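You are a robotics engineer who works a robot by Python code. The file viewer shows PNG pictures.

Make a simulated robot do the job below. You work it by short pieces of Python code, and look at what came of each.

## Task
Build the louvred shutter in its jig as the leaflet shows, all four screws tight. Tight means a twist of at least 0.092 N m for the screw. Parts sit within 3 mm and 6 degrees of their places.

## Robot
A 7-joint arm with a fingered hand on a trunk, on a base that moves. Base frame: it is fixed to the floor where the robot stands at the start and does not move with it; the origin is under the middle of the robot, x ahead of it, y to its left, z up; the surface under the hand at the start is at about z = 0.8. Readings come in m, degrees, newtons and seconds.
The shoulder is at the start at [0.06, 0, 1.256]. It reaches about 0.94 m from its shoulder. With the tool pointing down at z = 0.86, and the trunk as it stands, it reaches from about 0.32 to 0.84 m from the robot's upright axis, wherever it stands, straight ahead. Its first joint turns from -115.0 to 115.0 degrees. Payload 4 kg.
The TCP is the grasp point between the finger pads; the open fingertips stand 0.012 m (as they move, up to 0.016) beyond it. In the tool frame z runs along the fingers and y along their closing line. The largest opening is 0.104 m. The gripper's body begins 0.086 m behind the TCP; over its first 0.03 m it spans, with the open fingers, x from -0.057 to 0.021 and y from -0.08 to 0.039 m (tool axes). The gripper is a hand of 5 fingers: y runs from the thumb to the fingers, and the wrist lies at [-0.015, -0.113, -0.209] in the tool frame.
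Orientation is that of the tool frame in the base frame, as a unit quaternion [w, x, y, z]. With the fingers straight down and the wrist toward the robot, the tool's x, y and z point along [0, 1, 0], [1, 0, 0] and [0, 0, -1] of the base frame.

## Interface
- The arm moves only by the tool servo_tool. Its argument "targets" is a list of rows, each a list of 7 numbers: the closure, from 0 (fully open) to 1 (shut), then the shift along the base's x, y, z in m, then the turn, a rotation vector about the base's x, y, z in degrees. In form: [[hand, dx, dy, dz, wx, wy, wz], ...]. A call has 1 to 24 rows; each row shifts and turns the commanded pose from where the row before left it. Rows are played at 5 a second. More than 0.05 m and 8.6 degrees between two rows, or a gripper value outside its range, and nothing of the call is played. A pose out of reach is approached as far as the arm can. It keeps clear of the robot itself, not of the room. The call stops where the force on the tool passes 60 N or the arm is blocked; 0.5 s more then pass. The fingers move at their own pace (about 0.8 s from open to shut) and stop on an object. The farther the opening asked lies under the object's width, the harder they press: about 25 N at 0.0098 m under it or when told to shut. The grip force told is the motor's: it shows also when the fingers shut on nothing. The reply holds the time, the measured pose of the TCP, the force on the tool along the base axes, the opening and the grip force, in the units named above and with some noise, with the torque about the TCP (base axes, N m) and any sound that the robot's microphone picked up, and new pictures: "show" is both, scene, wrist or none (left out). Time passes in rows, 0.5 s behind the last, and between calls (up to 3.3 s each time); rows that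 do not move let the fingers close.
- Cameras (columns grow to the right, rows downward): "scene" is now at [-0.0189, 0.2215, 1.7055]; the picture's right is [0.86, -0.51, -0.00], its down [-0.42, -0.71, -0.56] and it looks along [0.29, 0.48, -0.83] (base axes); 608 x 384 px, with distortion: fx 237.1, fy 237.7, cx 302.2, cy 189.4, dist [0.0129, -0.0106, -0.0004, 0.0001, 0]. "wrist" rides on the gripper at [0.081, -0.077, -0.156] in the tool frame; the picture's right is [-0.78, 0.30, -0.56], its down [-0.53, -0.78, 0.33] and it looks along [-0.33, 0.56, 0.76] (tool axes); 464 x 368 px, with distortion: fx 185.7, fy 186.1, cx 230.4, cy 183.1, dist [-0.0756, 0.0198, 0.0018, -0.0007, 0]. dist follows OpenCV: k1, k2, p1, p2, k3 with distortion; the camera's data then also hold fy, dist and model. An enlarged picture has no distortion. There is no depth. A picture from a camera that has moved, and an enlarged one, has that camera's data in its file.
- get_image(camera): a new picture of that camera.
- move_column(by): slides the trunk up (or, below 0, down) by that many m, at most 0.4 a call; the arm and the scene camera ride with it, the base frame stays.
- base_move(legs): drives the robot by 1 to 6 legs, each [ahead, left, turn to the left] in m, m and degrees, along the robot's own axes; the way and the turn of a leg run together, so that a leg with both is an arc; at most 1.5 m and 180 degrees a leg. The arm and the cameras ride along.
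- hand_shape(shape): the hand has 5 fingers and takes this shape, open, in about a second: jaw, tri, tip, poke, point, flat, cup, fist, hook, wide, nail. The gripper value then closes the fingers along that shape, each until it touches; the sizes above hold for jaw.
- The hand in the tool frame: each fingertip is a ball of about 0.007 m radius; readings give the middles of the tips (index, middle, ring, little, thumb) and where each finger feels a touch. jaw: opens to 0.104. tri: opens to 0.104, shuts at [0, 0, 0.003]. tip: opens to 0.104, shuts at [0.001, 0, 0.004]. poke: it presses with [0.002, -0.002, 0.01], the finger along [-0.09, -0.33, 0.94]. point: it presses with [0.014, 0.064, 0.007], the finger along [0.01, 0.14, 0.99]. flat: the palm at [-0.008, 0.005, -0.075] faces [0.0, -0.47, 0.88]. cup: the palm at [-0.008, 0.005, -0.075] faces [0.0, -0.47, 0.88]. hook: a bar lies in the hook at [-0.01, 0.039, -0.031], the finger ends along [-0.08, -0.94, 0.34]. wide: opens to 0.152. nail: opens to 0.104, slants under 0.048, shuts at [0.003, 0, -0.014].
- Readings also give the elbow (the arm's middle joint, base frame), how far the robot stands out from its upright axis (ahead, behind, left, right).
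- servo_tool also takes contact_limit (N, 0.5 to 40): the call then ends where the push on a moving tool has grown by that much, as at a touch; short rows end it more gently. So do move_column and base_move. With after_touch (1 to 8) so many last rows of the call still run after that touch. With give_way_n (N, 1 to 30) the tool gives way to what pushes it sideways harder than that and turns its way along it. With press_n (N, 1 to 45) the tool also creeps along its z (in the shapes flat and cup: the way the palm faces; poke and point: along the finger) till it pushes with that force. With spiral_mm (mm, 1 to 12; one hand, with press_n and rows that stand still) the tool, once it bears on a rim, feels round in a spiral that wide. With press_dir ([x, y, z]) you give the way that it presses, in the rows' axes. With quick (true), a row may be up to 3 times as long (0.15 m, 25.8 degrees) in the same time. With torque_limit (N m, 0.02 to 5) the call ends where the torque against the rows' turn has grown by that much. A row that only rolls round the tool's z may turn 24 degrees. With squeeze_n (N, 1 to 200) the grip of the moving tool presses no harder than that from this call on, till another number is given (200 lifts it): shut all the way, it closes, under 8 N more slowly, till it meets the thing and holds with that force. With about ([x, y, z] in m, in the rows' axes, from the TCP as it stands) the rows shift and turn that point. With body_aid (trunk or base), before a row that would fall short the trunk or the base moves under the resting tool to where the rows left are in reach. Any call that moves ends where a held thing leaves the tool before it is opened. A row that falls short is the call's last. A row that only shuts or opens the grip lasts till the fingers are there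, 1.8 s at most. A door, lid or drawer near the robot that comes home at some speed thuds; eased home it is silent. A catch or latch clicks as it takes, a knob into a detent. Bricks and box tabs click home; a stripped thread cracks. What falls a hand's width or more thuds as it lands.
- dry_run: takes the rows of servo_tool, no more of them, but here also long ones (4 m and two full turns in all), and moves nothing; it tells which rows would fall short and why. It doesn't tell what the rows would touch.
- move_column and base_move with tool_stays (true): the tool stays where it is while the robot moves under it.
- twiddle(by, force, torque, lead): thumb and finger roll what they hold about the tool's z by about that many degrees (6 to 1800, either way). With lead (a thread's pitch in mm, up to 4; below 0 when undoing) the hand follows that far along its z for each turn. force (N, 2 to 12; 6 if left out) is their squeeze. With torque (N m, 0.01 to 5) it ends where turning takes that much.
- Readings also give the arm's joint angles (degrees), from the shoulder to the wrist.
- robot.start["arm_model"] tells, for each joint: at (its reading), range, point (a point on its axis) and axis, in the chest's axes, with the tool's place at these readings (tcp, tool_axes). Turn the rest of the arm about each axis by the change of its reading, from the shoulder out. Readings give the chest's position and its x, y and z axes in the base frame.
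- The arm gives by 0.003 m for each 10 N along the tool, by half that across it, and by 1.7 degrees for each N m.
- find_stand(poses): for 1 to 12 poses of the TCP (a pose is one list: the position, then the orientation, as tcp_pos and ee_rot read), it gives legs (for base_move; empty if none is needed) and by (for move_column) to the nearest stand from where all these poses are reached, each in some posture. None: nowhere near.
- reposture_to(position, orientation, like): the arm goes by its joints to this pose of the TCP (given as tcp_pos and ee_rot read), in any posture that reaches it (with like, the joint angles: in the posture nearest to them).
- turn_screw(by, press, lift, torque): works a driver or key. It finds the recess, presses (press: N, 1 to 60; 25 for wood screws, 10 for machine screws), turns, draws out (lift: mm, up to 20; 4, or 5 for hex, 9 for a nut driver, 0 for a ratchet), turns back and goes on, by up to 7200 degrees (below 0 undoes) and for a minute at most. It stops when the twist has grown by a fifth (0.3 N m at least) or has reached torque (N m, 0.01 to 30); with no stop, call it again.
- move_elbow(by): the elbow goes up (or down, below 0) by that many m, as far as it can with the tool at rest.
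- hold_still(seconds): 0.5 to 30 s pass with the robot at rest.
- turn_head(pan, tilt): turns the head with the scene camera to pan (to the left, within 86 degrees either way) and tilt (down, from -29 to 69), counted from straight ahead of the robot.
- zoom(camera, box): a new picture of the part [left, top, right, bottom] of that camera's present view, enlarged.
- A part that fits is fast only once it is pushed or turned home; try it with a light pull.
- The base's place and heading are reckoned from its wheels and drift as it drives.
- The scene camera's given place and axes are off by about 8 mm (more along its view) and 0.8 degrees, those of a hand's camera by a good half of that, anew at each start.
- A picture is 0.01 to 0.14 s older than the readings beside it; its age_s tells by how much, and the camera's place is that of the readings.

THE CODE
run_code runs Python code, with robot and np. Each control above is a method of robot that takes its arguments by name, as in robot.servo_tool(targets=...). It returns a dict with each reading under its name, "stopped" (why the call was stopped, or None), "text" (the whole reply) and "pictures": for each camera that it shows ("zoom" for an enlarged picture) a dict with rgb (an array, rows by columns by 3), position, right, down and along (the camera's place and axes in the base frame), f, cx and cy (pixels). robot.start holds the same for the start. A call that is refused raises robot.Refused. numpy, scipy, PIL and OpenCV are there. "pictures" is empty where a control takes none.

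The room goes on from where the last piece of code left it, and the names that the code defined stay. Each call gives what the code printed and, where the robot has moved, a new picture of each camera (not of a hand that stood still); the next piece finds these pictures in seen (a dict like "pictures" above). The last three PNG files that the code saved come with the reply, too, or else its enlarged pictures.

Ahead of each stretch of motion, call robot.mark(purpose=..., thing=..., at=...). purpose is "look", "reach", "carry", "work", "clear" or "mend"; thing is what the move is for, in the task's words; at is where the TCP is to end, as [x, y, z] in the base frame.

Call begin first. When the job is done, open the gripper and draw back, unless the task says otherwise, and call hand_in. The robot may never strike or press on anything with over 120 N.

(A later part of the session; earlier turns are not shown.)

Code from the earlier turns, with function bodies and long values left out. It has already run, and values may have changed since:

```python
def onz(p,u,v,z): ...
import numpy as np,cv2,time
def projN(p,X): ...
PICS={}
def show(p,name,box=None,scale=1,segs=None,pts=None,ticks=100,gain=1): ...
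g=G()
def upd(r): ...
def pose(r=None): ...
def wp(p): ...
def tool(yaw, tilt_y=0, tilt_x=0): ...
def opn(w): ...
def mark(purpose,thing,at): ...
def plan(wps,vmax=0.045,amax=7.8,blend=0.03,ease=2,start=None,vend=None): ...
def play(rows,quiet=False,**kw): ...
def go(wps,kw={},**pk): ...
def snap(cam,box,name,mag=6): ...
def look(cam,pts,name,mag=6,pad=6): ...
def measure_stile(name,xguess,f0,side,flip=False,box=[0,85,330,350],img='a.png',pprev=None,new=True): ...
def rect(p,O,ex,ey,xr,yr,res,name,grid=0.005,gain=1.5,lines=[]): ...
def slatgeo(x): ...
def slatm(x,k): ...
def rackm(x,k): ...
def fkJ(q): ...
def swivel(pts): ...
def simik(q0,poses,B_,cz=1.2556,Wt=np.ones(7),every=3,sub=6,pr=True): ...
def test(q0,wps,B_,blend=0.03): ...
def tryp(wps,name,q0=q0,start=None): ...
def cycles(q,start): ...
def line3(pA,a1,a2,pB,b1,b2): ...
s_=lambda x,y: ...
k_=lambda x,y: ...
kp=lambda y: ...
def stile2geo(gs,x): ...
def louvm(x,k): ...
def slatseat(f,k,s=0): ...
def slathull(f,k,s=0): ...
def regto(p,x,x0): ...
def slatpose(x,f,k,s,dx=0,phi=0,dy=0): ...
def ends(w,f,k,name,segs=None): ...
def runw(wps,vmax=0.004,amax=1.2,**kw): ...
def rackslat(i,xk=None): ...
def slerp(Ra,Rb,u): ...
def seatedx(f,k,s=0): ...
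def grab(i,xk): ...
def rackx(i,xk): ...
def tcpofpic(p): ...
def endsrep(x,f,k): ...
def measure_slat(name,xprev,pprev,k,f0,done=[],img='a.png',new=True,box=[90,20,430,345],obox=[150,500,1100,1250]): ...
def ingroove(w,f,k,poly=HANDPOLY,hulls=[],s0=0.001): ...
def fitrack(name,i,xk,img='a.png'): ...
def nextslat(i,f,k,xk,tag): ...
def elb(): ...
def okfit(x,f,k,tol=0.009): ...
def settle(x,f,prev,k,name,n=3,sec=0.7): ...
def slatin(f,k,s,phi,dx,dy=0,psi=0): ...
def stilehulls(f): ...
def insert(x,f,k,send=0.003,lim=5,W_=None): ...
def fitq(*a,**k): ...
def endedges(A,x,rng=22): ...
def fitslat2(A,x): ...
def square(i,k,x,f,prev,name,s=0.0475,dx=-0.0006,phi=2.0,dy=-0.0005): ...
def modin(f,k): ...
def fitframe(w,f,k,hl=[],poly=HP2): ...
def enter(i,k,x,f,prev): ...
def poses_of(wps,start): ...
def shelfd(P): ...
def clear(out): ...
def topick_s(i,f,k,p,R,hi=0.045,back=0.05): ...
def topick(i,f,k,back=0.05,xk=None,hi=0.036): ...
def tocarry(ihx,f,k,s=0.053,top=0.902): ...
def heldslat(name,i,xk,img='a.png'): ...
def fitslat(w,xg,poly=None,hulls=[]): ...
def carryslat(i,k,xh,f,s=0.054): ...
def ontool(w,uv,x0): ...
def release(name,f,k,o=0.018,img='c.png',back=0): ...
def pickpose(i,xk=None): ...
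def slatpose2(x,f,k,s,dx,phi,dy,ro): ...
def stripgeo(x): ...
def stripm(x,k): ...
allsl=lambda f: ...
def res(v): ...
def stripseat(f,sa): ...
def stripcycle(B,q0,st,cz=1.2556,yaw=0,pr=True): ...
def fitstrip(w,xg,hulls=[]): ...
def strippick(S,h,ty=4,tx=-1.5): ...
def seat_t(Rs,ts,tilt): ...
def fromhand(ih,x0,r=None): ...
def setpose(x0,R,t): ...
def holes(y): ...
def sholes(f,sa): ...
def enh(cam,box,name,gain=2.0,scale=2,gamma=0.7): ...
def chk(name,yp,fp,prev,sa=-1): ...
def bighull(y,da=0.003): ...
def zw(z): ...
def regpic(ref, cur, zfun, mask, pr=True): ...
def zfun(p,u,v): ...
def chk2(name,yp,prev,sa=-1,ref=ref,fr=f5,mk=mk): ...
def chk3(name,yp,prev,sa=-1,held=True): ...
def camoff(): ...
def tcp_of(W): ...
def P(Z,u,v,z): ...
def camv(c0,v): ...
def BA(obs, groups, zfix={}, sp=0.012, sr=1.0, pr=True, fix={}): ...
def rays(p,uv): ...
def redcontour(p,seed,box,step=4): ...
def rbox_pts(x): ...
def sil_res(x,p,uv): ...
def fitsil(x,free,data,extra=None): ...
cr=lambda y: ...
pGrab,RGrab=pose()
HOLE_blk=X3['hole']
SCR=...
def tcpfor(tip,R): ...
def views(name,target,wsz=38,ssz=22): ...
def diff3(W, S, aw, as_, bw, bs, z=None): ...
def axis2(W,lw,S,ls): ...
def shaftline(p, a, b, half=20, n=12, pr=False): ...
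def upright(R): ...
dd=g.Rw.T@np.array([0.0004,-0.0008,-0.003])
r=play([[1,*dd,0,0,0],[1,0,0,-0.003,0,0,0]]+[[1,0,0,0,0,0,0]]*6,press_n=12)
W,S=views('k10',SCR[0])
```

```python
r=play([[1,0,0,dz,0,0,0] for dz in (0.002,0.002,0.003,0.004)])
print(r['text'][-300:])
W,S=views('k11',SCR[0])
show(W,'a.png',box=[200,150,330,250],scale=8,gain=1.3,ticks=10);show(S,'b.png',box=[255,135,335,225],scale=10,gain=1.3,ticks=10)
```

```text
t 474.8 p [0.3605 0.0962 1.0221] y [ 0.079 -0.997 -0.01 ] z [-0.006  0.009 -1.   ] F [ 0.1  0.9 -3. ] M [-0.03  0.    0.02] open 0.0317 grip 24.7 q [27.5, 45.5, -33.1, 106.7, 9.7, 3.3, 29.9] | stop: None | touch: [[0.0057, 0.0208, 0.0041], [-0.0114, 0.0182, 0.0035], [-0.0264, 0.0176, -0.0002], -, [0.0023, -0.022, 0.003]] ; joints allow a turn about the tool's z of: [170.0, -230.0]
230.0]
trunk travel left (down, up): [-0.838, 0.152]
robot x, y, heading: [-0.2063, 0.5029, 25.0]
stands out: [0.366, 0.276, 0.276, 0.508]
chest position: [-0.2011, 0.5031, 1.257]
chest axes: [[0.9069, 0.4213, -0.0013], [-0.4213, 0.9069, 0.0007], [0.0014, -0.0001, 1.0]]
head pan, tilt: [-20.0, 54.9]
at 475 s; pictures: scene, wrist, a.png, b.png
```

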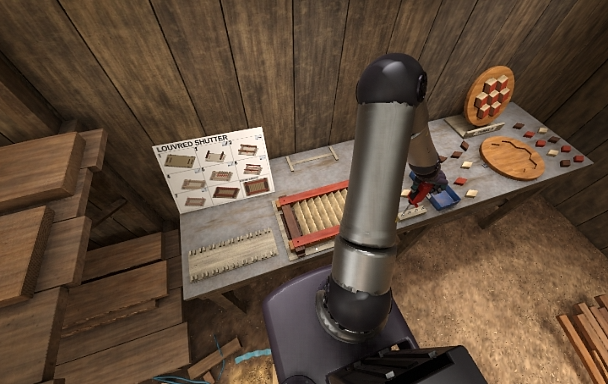

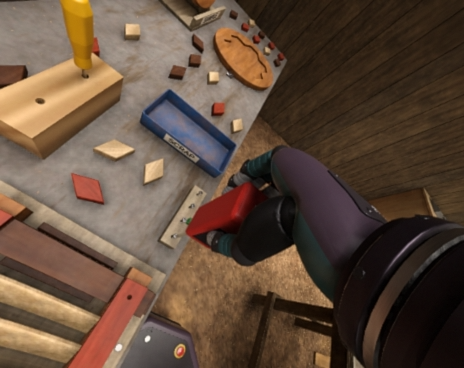

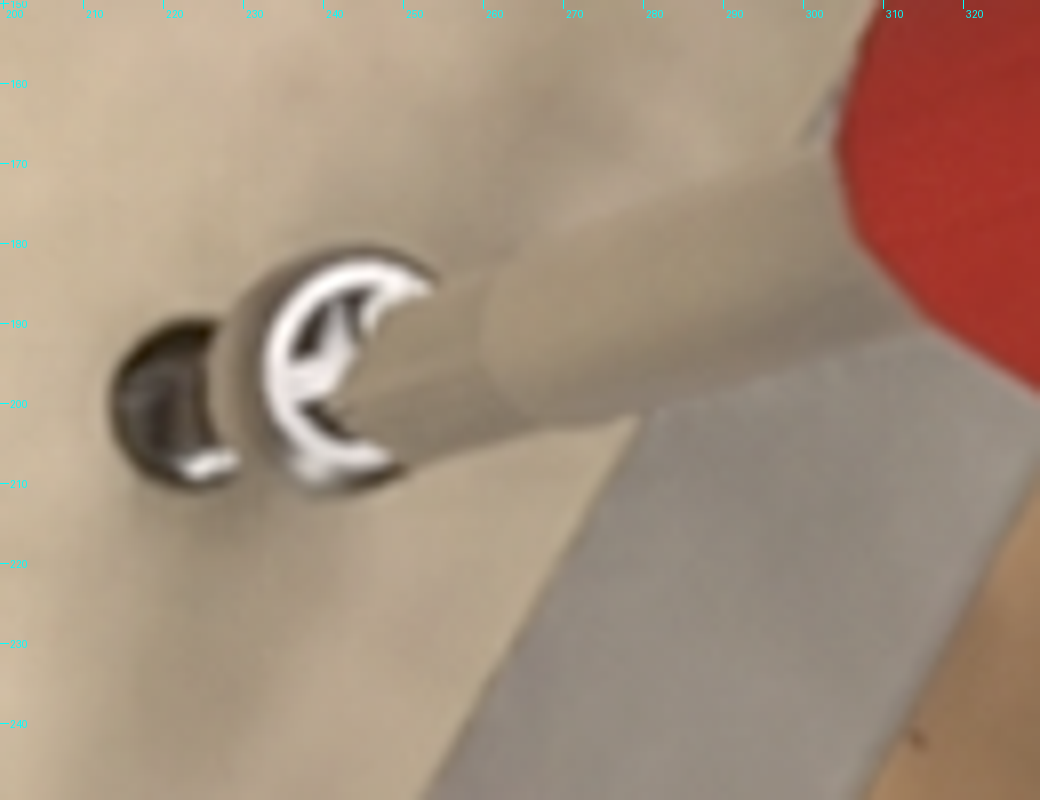

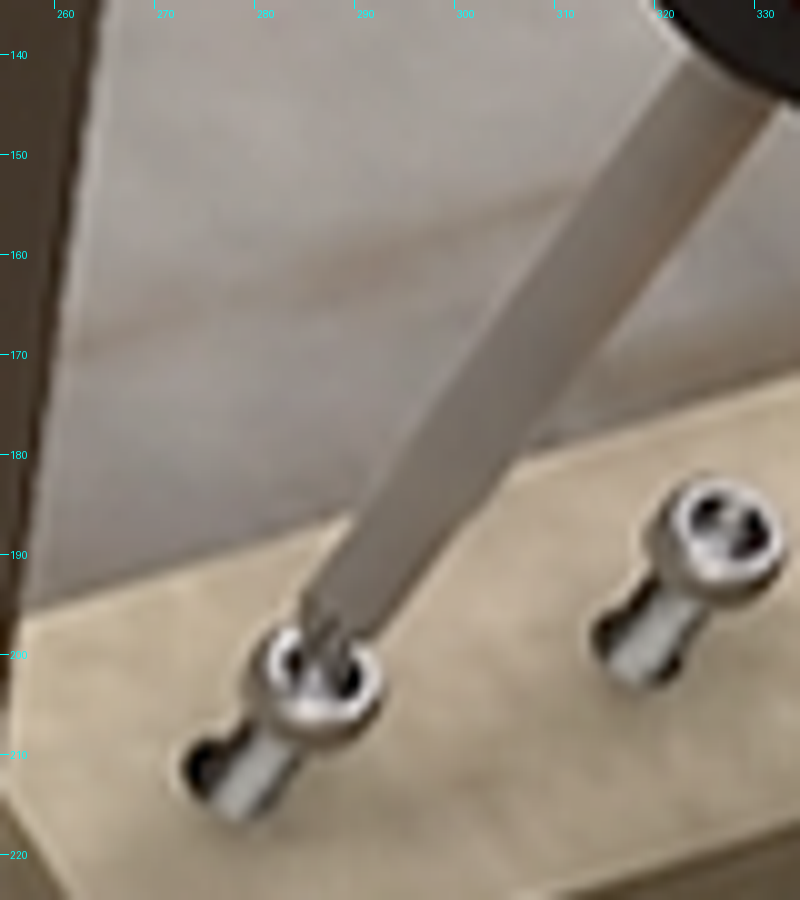

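```python
p0,R0=pose()
pUp=np.array([0.6458,0.0455,1.056])
mark('carry','electric screwdriver',pGrab)
wps=[(p0+[0.003,0,0.02],R0),(np.array([0.45,0.08,1.068]),slerp(R0,RGrab,0.5)),(pUp+[-0.03,0.003,0.012],RGrab),(pUp,RGrab)]
r=go(wps,vmax=0.04,blend=0.02)
W,S=views('k12',HOLE_blk)
show(W,'a.png',box=[170,140,330,260],scale=7,gain=1.1,ticks=10);show(S,'b.png',box=[255,135,345,235],scale=9,gain=1.2,ticks=10)
```

```text
t 477.3 p [0.6457 0.046  1.0566] y [ 0.048 -0.999  0.007] z [ 0.003 -0.007 -1.   ] F [-0.7 -0.6 -3.7] M [-0.01  0.   -0.01] open 0.0315 grip 24.8 q [21.9, 74.3, -43.3, 40.7, 13.2, 48.3, 52.9] | stop: None | touch: [[0.0063, 0.0207, 0.0035], [-0.012, 0.0205, 0.0036], [-0.0262, 0.0188, -0.0002], -, [0.0008, -0.0207, 0.0023]] ; joints allow a turn about the tool's z of: [20.0, -100.0]
at 477 s; pictures: scene, wrist, a.png, b.png
```

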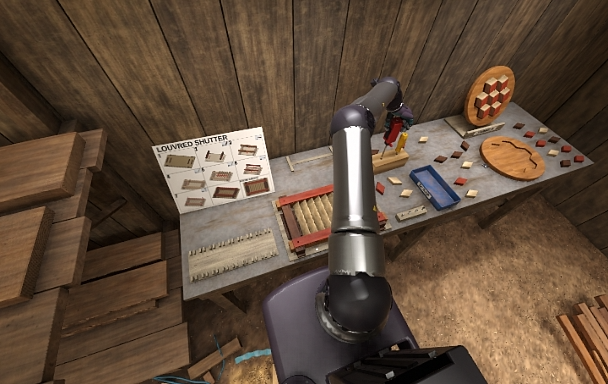

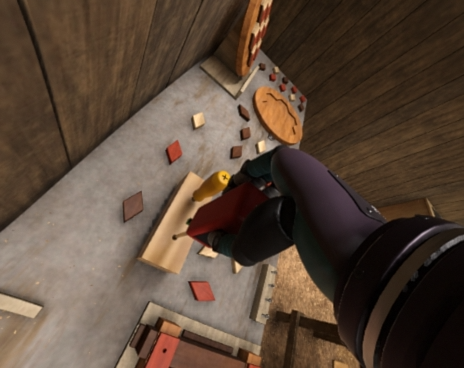

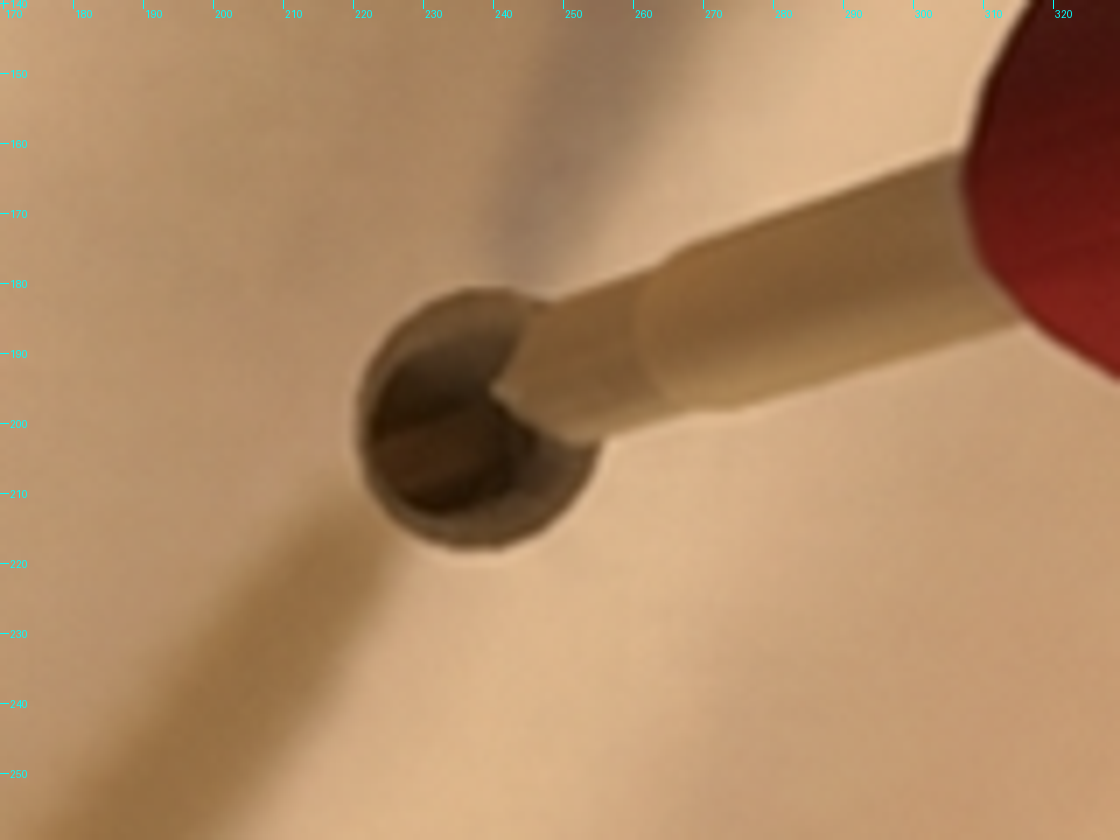

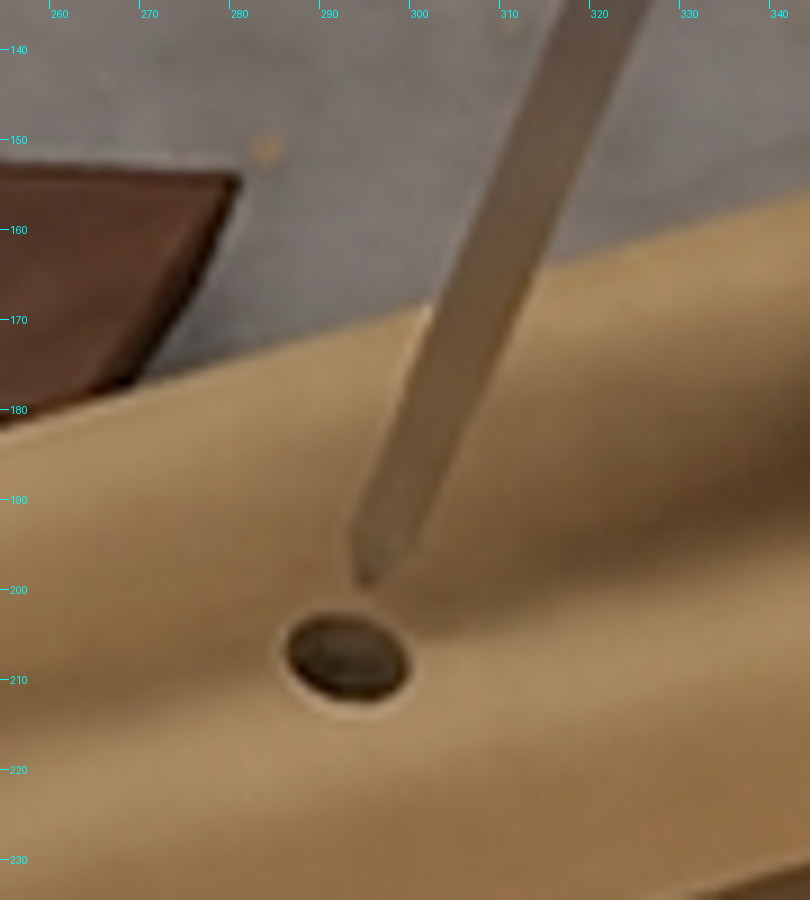

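```python
B,d=diff3(W,S,(244.5,194),(295,200),(238.5,199.5),(293.2,207.6),0.875)
dxy=-np.array([d[0],d[1],0]).clip(-0.002,0.002)
ds=[dxy+[0,0,-0.004],np.array([0,0,-0.008])]+[np.array([0,0,-0.016])]*4
print(sum(ds)+pose()[0],pGrab)
r=play([[1,*(g.Rw.T@x),0,0,0] for x in ds],contact_limit=4)
```

```text
target [0.6397 0.0476 0.875 ] d mm [ 1.  -0.2  7.6] res [-0.1  0.1  0.4 -0. ]
[0.6447 0.0462 0.9806] [0.646  0.0462 0.9814]
t 479.1 p [0.6448 0.0458 1.0355] y [ 0.048 -0.999  0.007] z [ 0.003 -0.007 -1.   ] F [-0.2  1.  -3.2] M [ 0.02 -0.01  0.01] open 0.0315 grip 25.1 q [21.9, 75.9, -43.0, 40.8, 13.2, 46.7, 53.7] | stop: stopped in row 4: the force on the tool changed by as much as was asked; the commanded pose now lies on the row's line, as far along as the tool got | touch: [[0.0051, 0.0214, 0.0038], [-0.011, 0.0196, 0.0036], [-0.026, 0.0187, -0.0002], -, [0.0014, -0.0211, 0.003]] ; joints allow a turn about the tool's z of: [20.0, -100.0] ; stopped in row 4: the force on the tool changed by as much as was asked; the commanded pose now lies on the row's line, as far along as the tool got
at 479 s; pictures: scene, wrist
```

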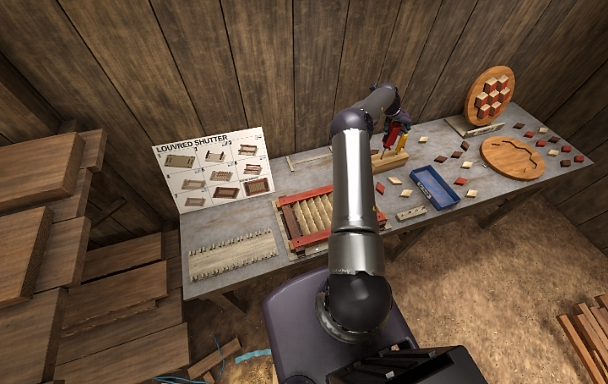

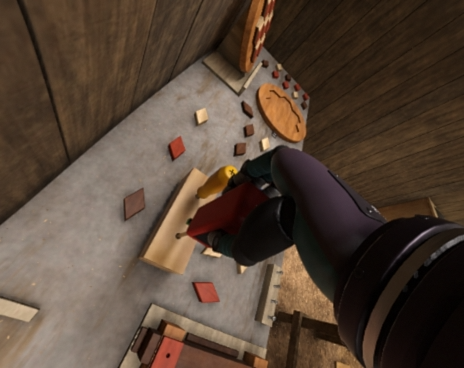

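```python
W,S=views('k13',HOLE_blk)
show(W,'a.png',box=[170,140,330,260],scale=6,gain=1.1,ticks=10);show(S,'b.png',box=[255,135,345,235],scale=8,gain=1.2,ticks=10)
```

```text
at 479 s; pictures: a.png, b.png
```

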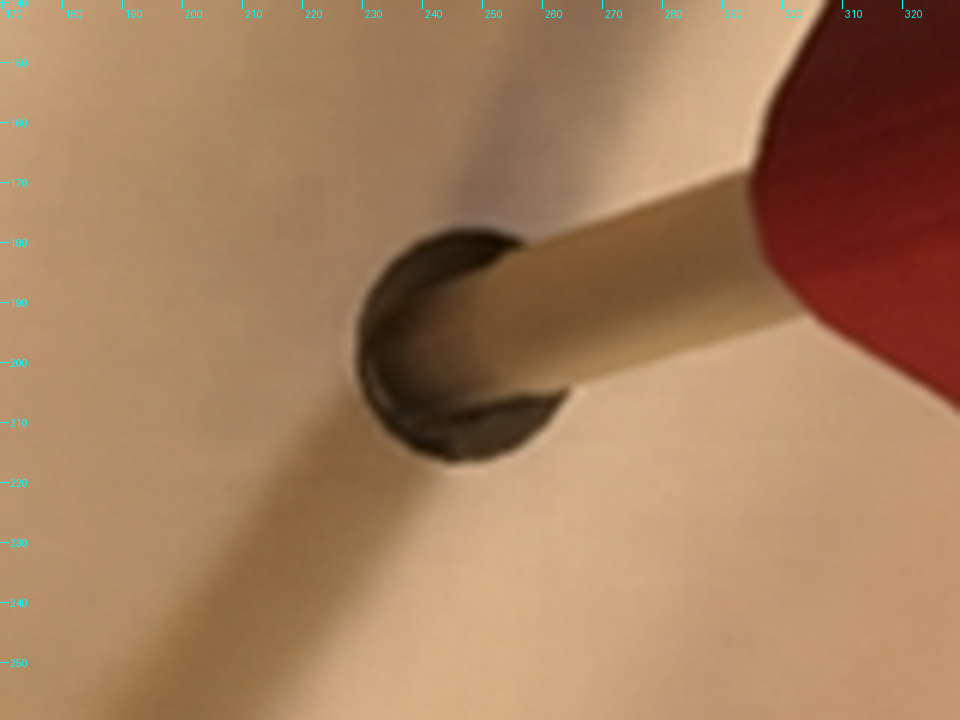

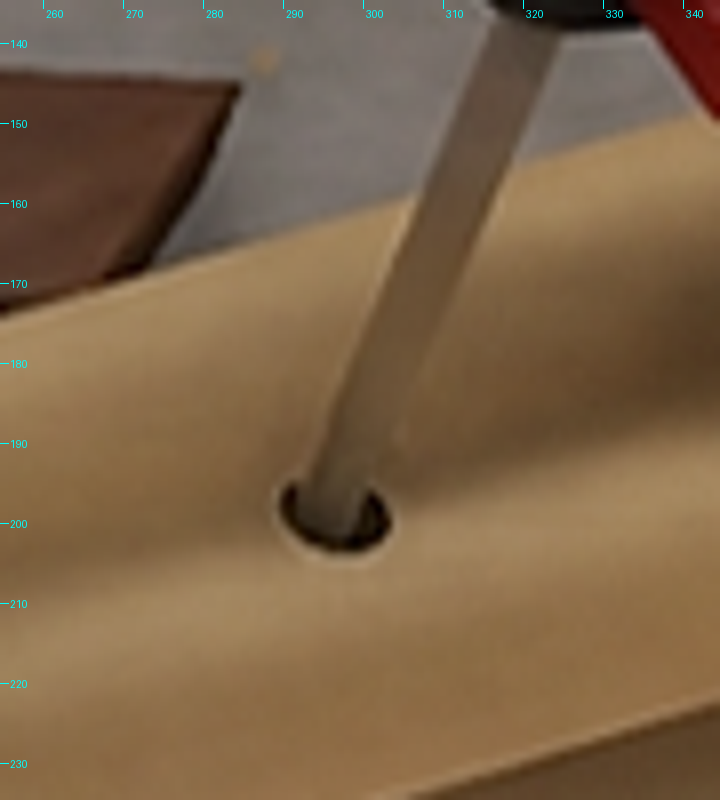

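```python
ds=[np.array([-0.0001,0.0004,-0.005])]+[np.array([0,0,-0.0125])]*4
r=play([[1,*(g.Rw.T@x),0,0,0] for x in ds],contact_limit=5)
```

```text
t 481.6 p [0.6451 0.0452 0.9825] y [ 0.048 -0.999  0.007] z [ 0.005 -0.007 -1.   ] F [ 0.3 -1.  -1.8] M [ 0.01 -0.    0.  ] open 0.0315 grip 24.6 q [22.3, 81.1, -42.7, 39.7, 13.2, 43.1, 56.3] | stop: None | touch: [[0.0062, 0.0207, 0.004], [-0.0117, 0.0205, 0.0036], [-0.0259, 0.0175, -0.0001], -, [0.0007, -0.0211, 0.0028]] ; joints allow a turn about the tool's z of: [20.0, -100.0]
at 482 s; pictures: scene, wrist
```

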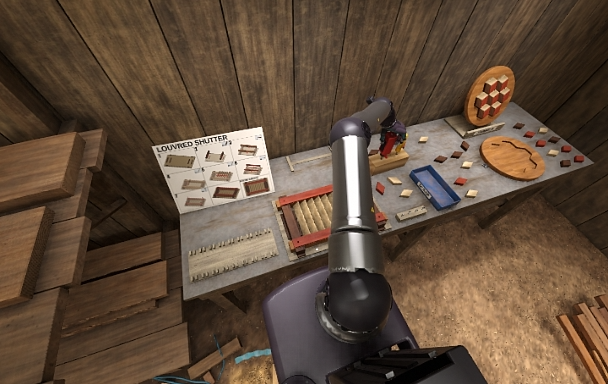

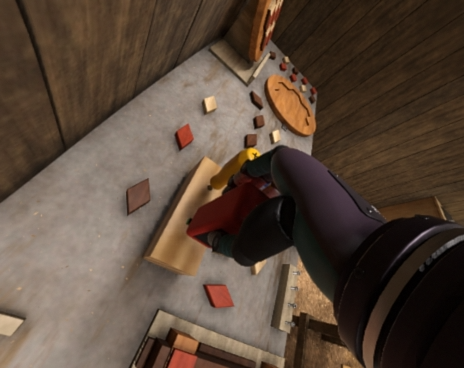

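```python
mark('clear','electric screwdriver',pose()[0]+[0,0,0.07])
g.grip=opn(0.06)
r=play([[g.grip,0,0,0,0,0,0]])
p0,R0=pose()
RS=tool(-108,0,0)
pH=np.array([0.356,0.097,0.888])
rows=plan([(p0+[0,0,0.066],R0)],vmax=0.025,ease=1,vend=0.02) if False else [[g.grip,0,0,dz,0,0,0] for dz in (0.008,0.018,0.024,0.018)]
p1=p0+[0,0,0.068]
rows2=plan([(p1+[-0.05,0.005,0.006],slerp(R0,RS,0.1)),(np.array([0.40,0.09,0.94]),slerp(R0,RS,0.9)),(pH,RS)],start=(p1,R0),vmax=0.042,blend=0.03,ease=2)
print(np.round(rows2[:3],4))
mark('reach','screw',[0.356,0.097,0.844])
r=play(rows+rows2)
r=robot.hand_shape(shape='tip');upd(r);g.grip=0
print(r['fingertips'])
```

```text
t 482.8 p [0.644  0.0462 0.9799] y [ 0.046 -0.999  0.007] z [ 0.005 -0.007 -1.   ] F [ 0.6 -0.4 -0.3] M [-0.02 -0.   -0.03] open 0.0616 grip 0.0 q [22.4, 81.4, -42.7, 39.3, 13.2, 43.3, 56.5] | stop: None | mean force: [0.16, -0.32, 0.32] ; joints allow a turn about the tool's z of: [20.0, -100.0]
[[ 0.4231 -0.0121 -0.0042  0.0015  0.0083  0.0093 -0.5245]
 [ 0.4231 -0.024  -0.0081  0.002   0.0165  0.0186 -1.049 ]
 [ 0.4231 -0.0338 -0.0095 -0.0108  0.038   0.0428 -2.412 ]]
t 487.1 p [0.3573 0.0977 0.8883] y [-0.306 -0.952  0.   ] z [ 0.002 -0.001 -1.   ] F [-0.6 -0.1 -1. ] M [-0.03 -0.03  0.01] open 0.0615 grip 0.0 q [17.9, 73.1, -40.9, 96.1, 19.0, 7.7, 60.3] | stop: None | joints allow a turn about the tool's z of: [140.0, -360.0]
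[[0.0, 0.0545, 0.0043], [-0.0083, -0.003, -0.0459], [-0.0253, -0.0079, -0.053], [-0.0374, -0.0083, -0.0559], [-0.0004, -0.0588, 0.0005]]
at 488 s; pictures: scene, wrist
```

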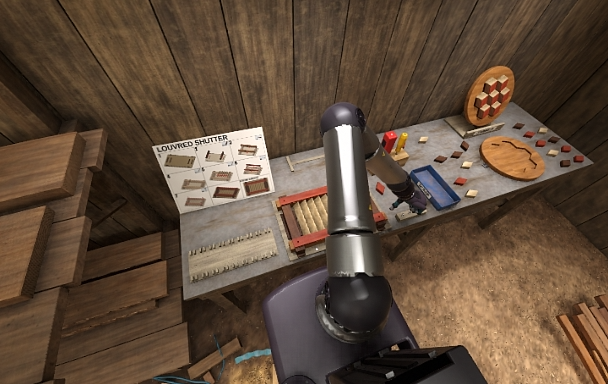

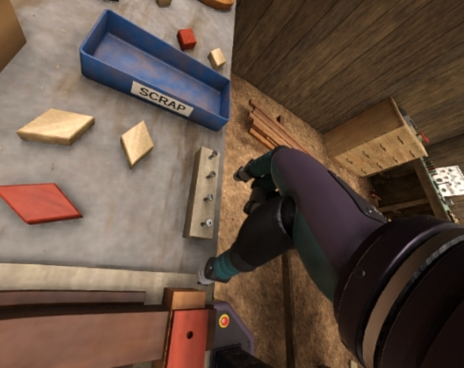

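```python
snap('wrist',[150,135,260,350],'m1',6);W=wp(PICS['m1'])
show(W,'a.png',scale=0.85,gain=1.2,ticks=50)
snap('wrist',[170,315,215,355],'m2',6);W2=wp(PICS['m2'])
show(W2,'b.png',scale=2.5,gain=1.5,ticks=20)
snap('scene',[365,190,435,235],'m3',6);S=wp(PICS['m3'])
show(S,'c.png',scale=2.2,gain=1.2,ticks=20)
```

```text
at 494 s; pictures: a.png, b.png, c.png
```

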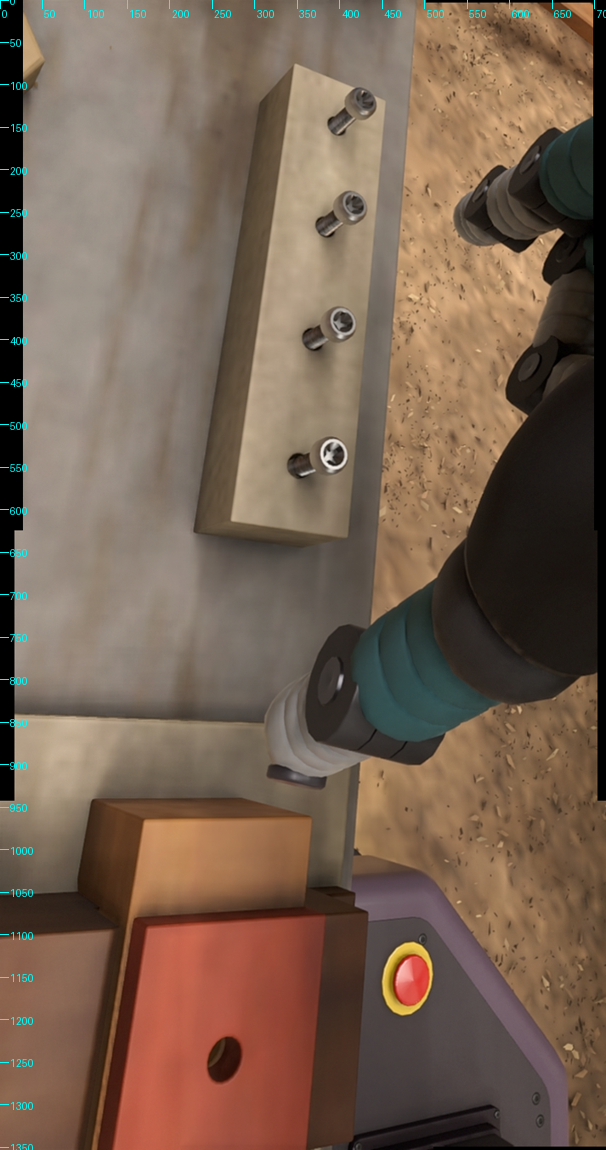

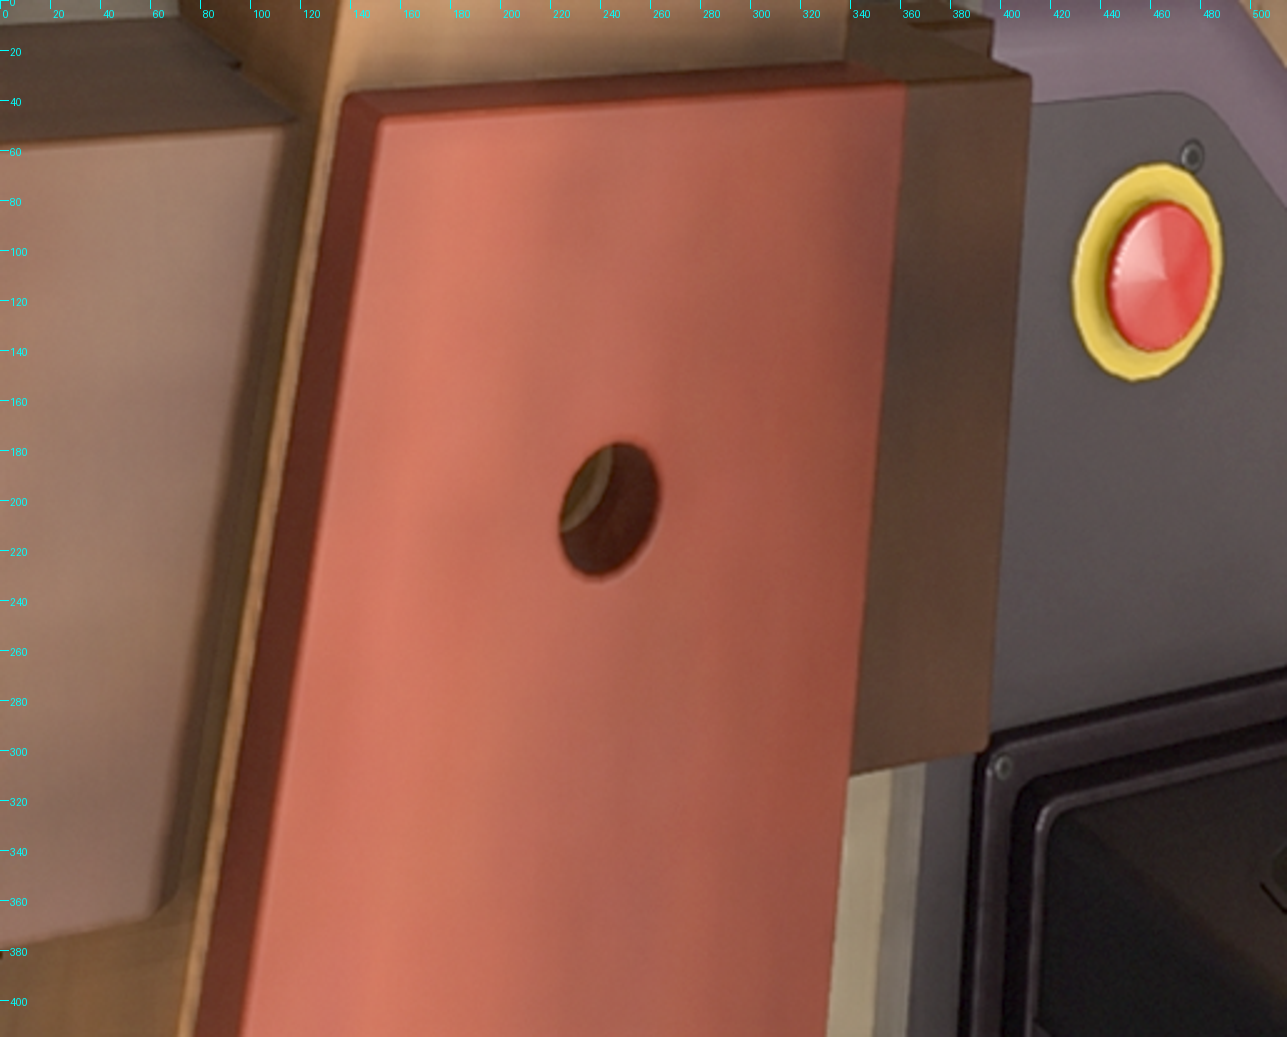

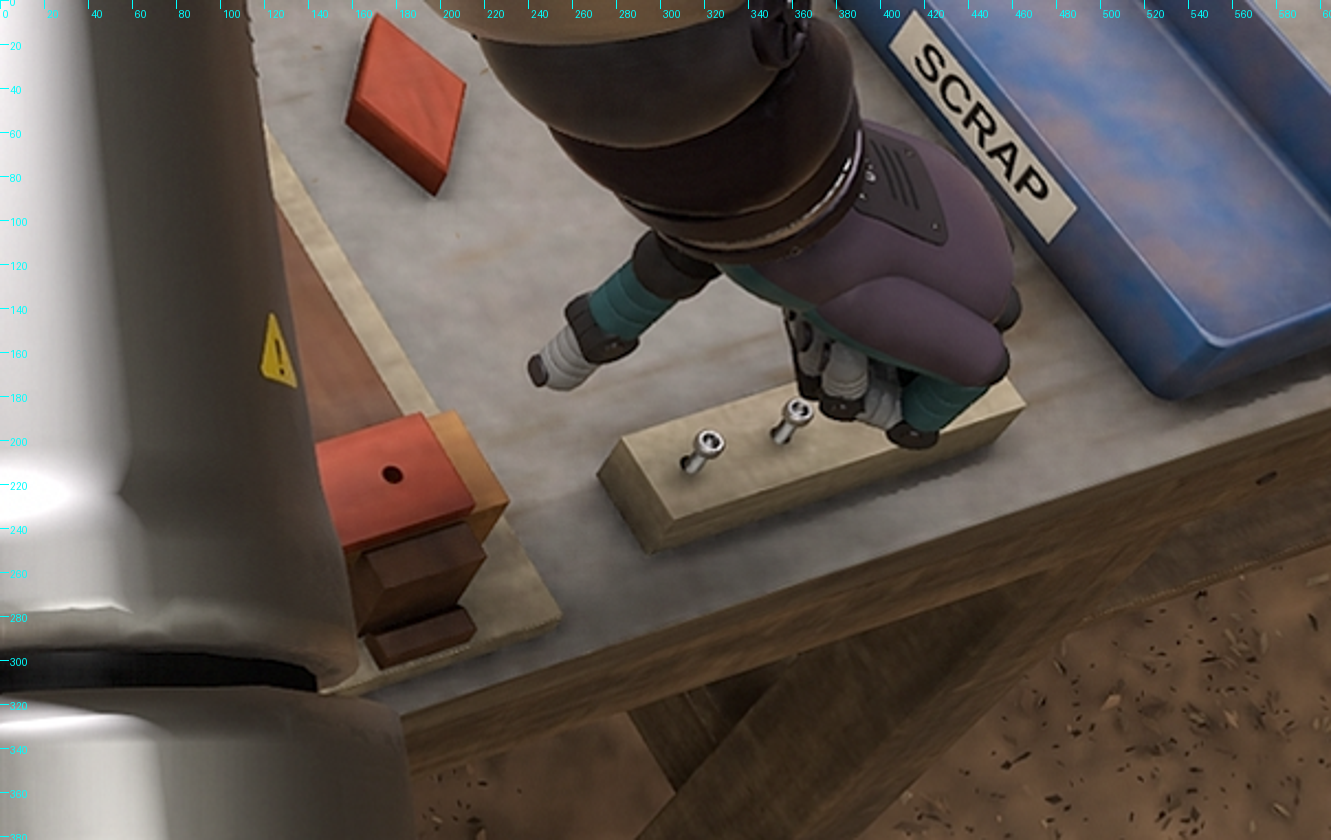

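```python
SH=[onz(W,u,v,0.8453) for u,v in [(393.5,534),(403.5,379),(416,242.5),(427.5,120)]]
SB=[onz(W,u,v,0.829) for u,v in [(353,547),(369,400),(383,266),(396,147)]]
for a_,b_ in zip(SH,SB): print(a_,b_)
NR=onz(W2,243.5,203.5,0.8572);print('NR',NR,'tcp',tcp_of(W),pose()[0])
pt=tcp_of(W)
g.grip=opn(0.02)
d=np.array([SH[0][0],SH[0][1],0.8435+0.016])-pt
p0,R0=pose()
r=go([(p0+d,RS,g.grip)],vmax=0.007)
print(r['fingertips'])
def hv(name,target,wb=(195,165,271,255)):
    snap('wrist',list(wb),name+'w',6);look('scene',np.array([target]),name+'s',6,pad=22)
    return wp(PICS[name+'w']),wp(PICS[name+'s'])
W,S=hv('m4',SH[0])
show(W,'a.png',scale=2,gain=1.2,ticks=20);show(S,'b.png',box=[220,110,400,260],scale=5,gain=1.2,ticks=10)
```

```text
[0.3542 0.0981 0.8453] [0.3554 0.0983 0.829 ]
[0.3553 0.0644 0.8453] [0.3553 0.0647 0.829 ]
[0.3554 0.0307 0.8453] [0.3555 0.0304 0.829 ]
[ 0.3554 -0.0031  0.8453] [ 0.3554 -0.0037  0.829 ]
NR [0.3706 0.2086 0.8572] tcp [0.3573 0.0985 0.8876] [0.3574 0.0977 0.8883]
t 498.1 p [0.3554 0.0956 0.8611] y [-0.308 -0.951  0.   ] z [ 0.  0. -1.] F [ 0.1 -0.3  0.2] M [ 0.05 -0.01 -0.01] open 0.0182 grip 0.1 q [18.7, 76.9, -39.8, 94.1, 20.0, 6.2, 61.2] | stop: None | joints allow a turn about the tool's z of: [140.0, -360.0]
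[[0.0002, 0.0159, 0.0036], [-0.0089, -0.0021, -0.0475], [-0.0245, -0.007, -0.0545], [-0.0367, -0.0075, -0.0627], [-0.0006, -0.0177, 0.0024]]
at 498 s; pictures: scene, wrist, a.png, b.png
```

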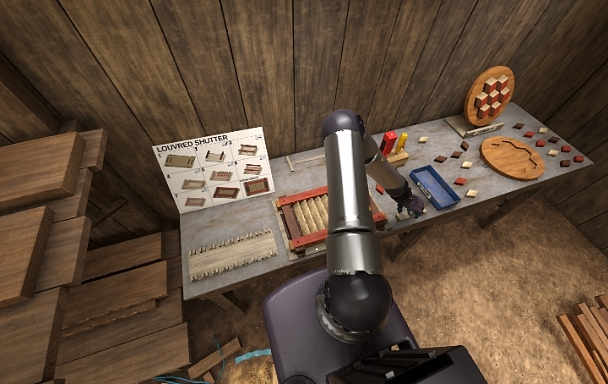

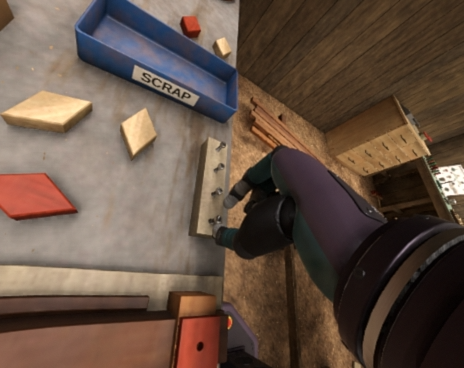

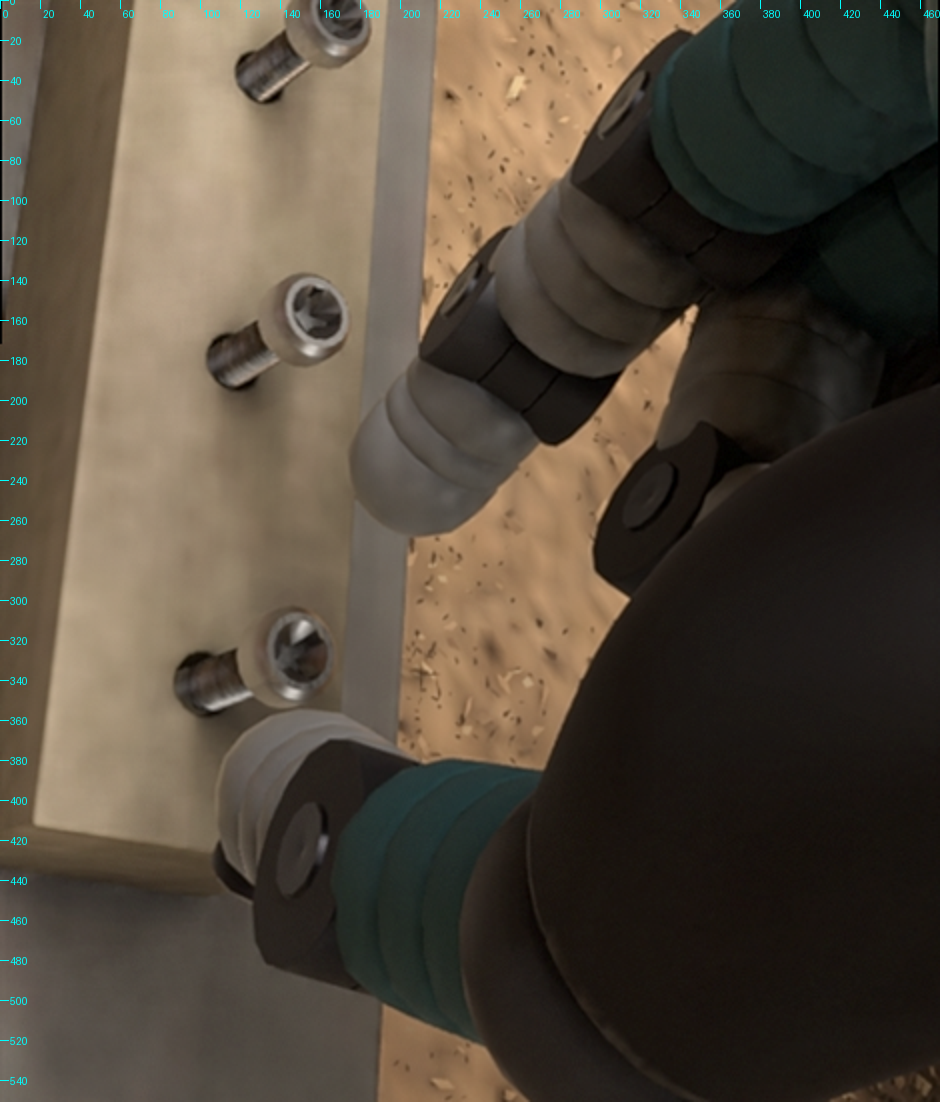

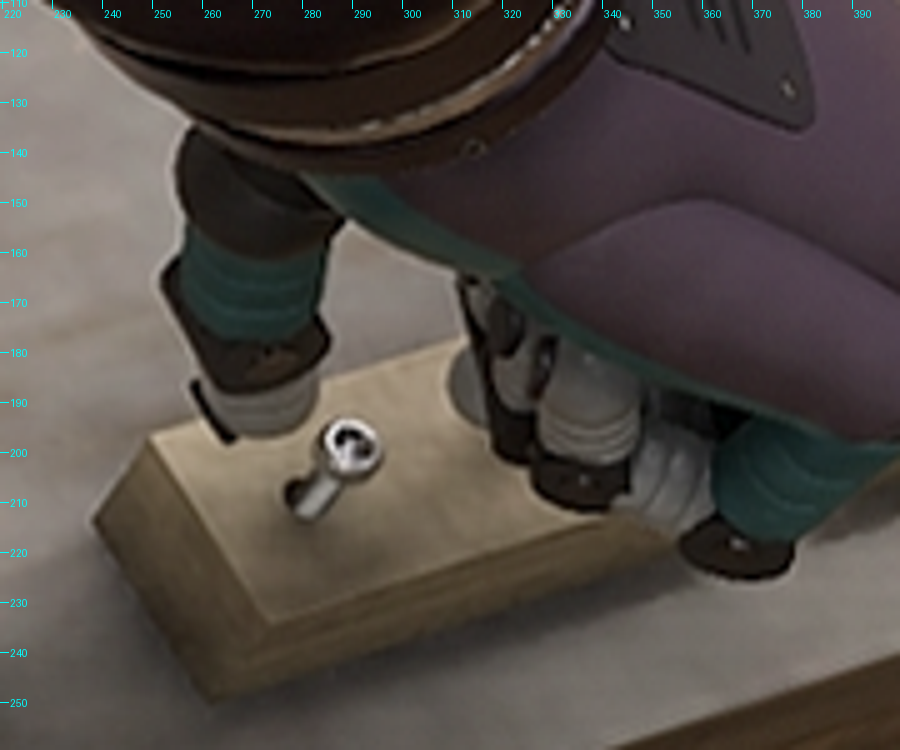

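```python
pt=tcp_of(W);R_=pose()[1];ft=np.array(g.last['fingertips'])[[0,4]]
print(projN(W,pt+ft@R_.T).round(1))
B,d1=diff3(W,S,(209,234),(319.5,187),(150,327.5),(290,198),0.8453)
B,d2=diff3(W,S,(144,391),(272,186),(150,327.5),(290,198),0.8453)
print('mid',(d1+d2)/2*1000,'in tool',R_.T@(d1+d2)/2*1000, 'by readings',(pt+ft.mean(0)@R_.T-B)*1000)
```

```text
[[208.  234.5]
 [155.  402.8]]
target [0.3534 0.0989 0.8453] d mm [ -4.  -15.9  12.4] res [-0.   0.   0.1 -0. ]
target [0.3534 0.0989 0.8453] d mm [ 7.6 14.6 12.9] res [-0.   0.   0.1 -0. ]
mid [ 1.8165 -0.6528 12.6598] in tool [  1.9293   0.0622 -12.6598] by readings [ 0.6879  0.1524 12.5223]
at 498 s; pictures: none, as the robot has not moved
```

```python
d=g.Rw.T@np.array([-0.0006,-0.0001,-0.0157])
r=play([[g.grip,*(d*k),0,0,0] for k in (0.35,0.35,0.2,0.1)])
W,S=hv('m5',SH[0]);pt=tcp_of(W)
show(W,'c.png',scale=1.6,gain=1.2,ticks=20)
g.grip=1
r=play([[1,0,0,0,0,0,0]],squeeze_n=5)
print(r['fingertips'])
W,S=hv('m6',SH[0])
show(W,'a.png',scale=2,gain=1.2,ticks=20);show(S,'b.png',box=[220,110,400,260],scale=5,gain=1.2,ticks=10)
```

```text
t 499.4 p [0.354  0.0946 0.8457] y [-0.306 -0.952  0.   ] z [ 0.002 -0.001 -1.   ] F [ 0.2 -0.8 -0.3] M [0.01 0.   0.02] open 0.019 grip 0.0 q [19.1, 79.2, -39.4, 92.8, 20.6, 5.5, 61.7] | stop: None | joints allow a turn about the tool's z of: [140.0, -360.0]
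t 500.8 p [0.3542 0.0945 0.8458] y [-0.306 -0.952  0.   ] z [ 0.002 -0.001 -1.   ] F [-0.2  0.8  0.3] M [0.   0.01 0.01] open 0.0016 grip 3.1 q [19.1, 79.2, -39.4, 92.7, 20.6, 5.5, 61.8] | stop: None | mean force: [0.25, 0.14, 0.36] ; touch: [[-0.0012, 0.004, 0.004], -, -, -, [-0.0007, -0.005, 0.0044]] ; joints allow a turn about the tool's z of: [140.0, -360.0]
[[0.001, 0.0082, 0.0051], [-0.0094, -0.0032, -0.0538], [-0.0247, -0.0077, -0.0608], [-0.0361, -0.0083, -0.0678], [0.0004, -0.0095, 0.0024]]
at 501 s; pictures: scene, wrist, c.png, a.png, b.png
```

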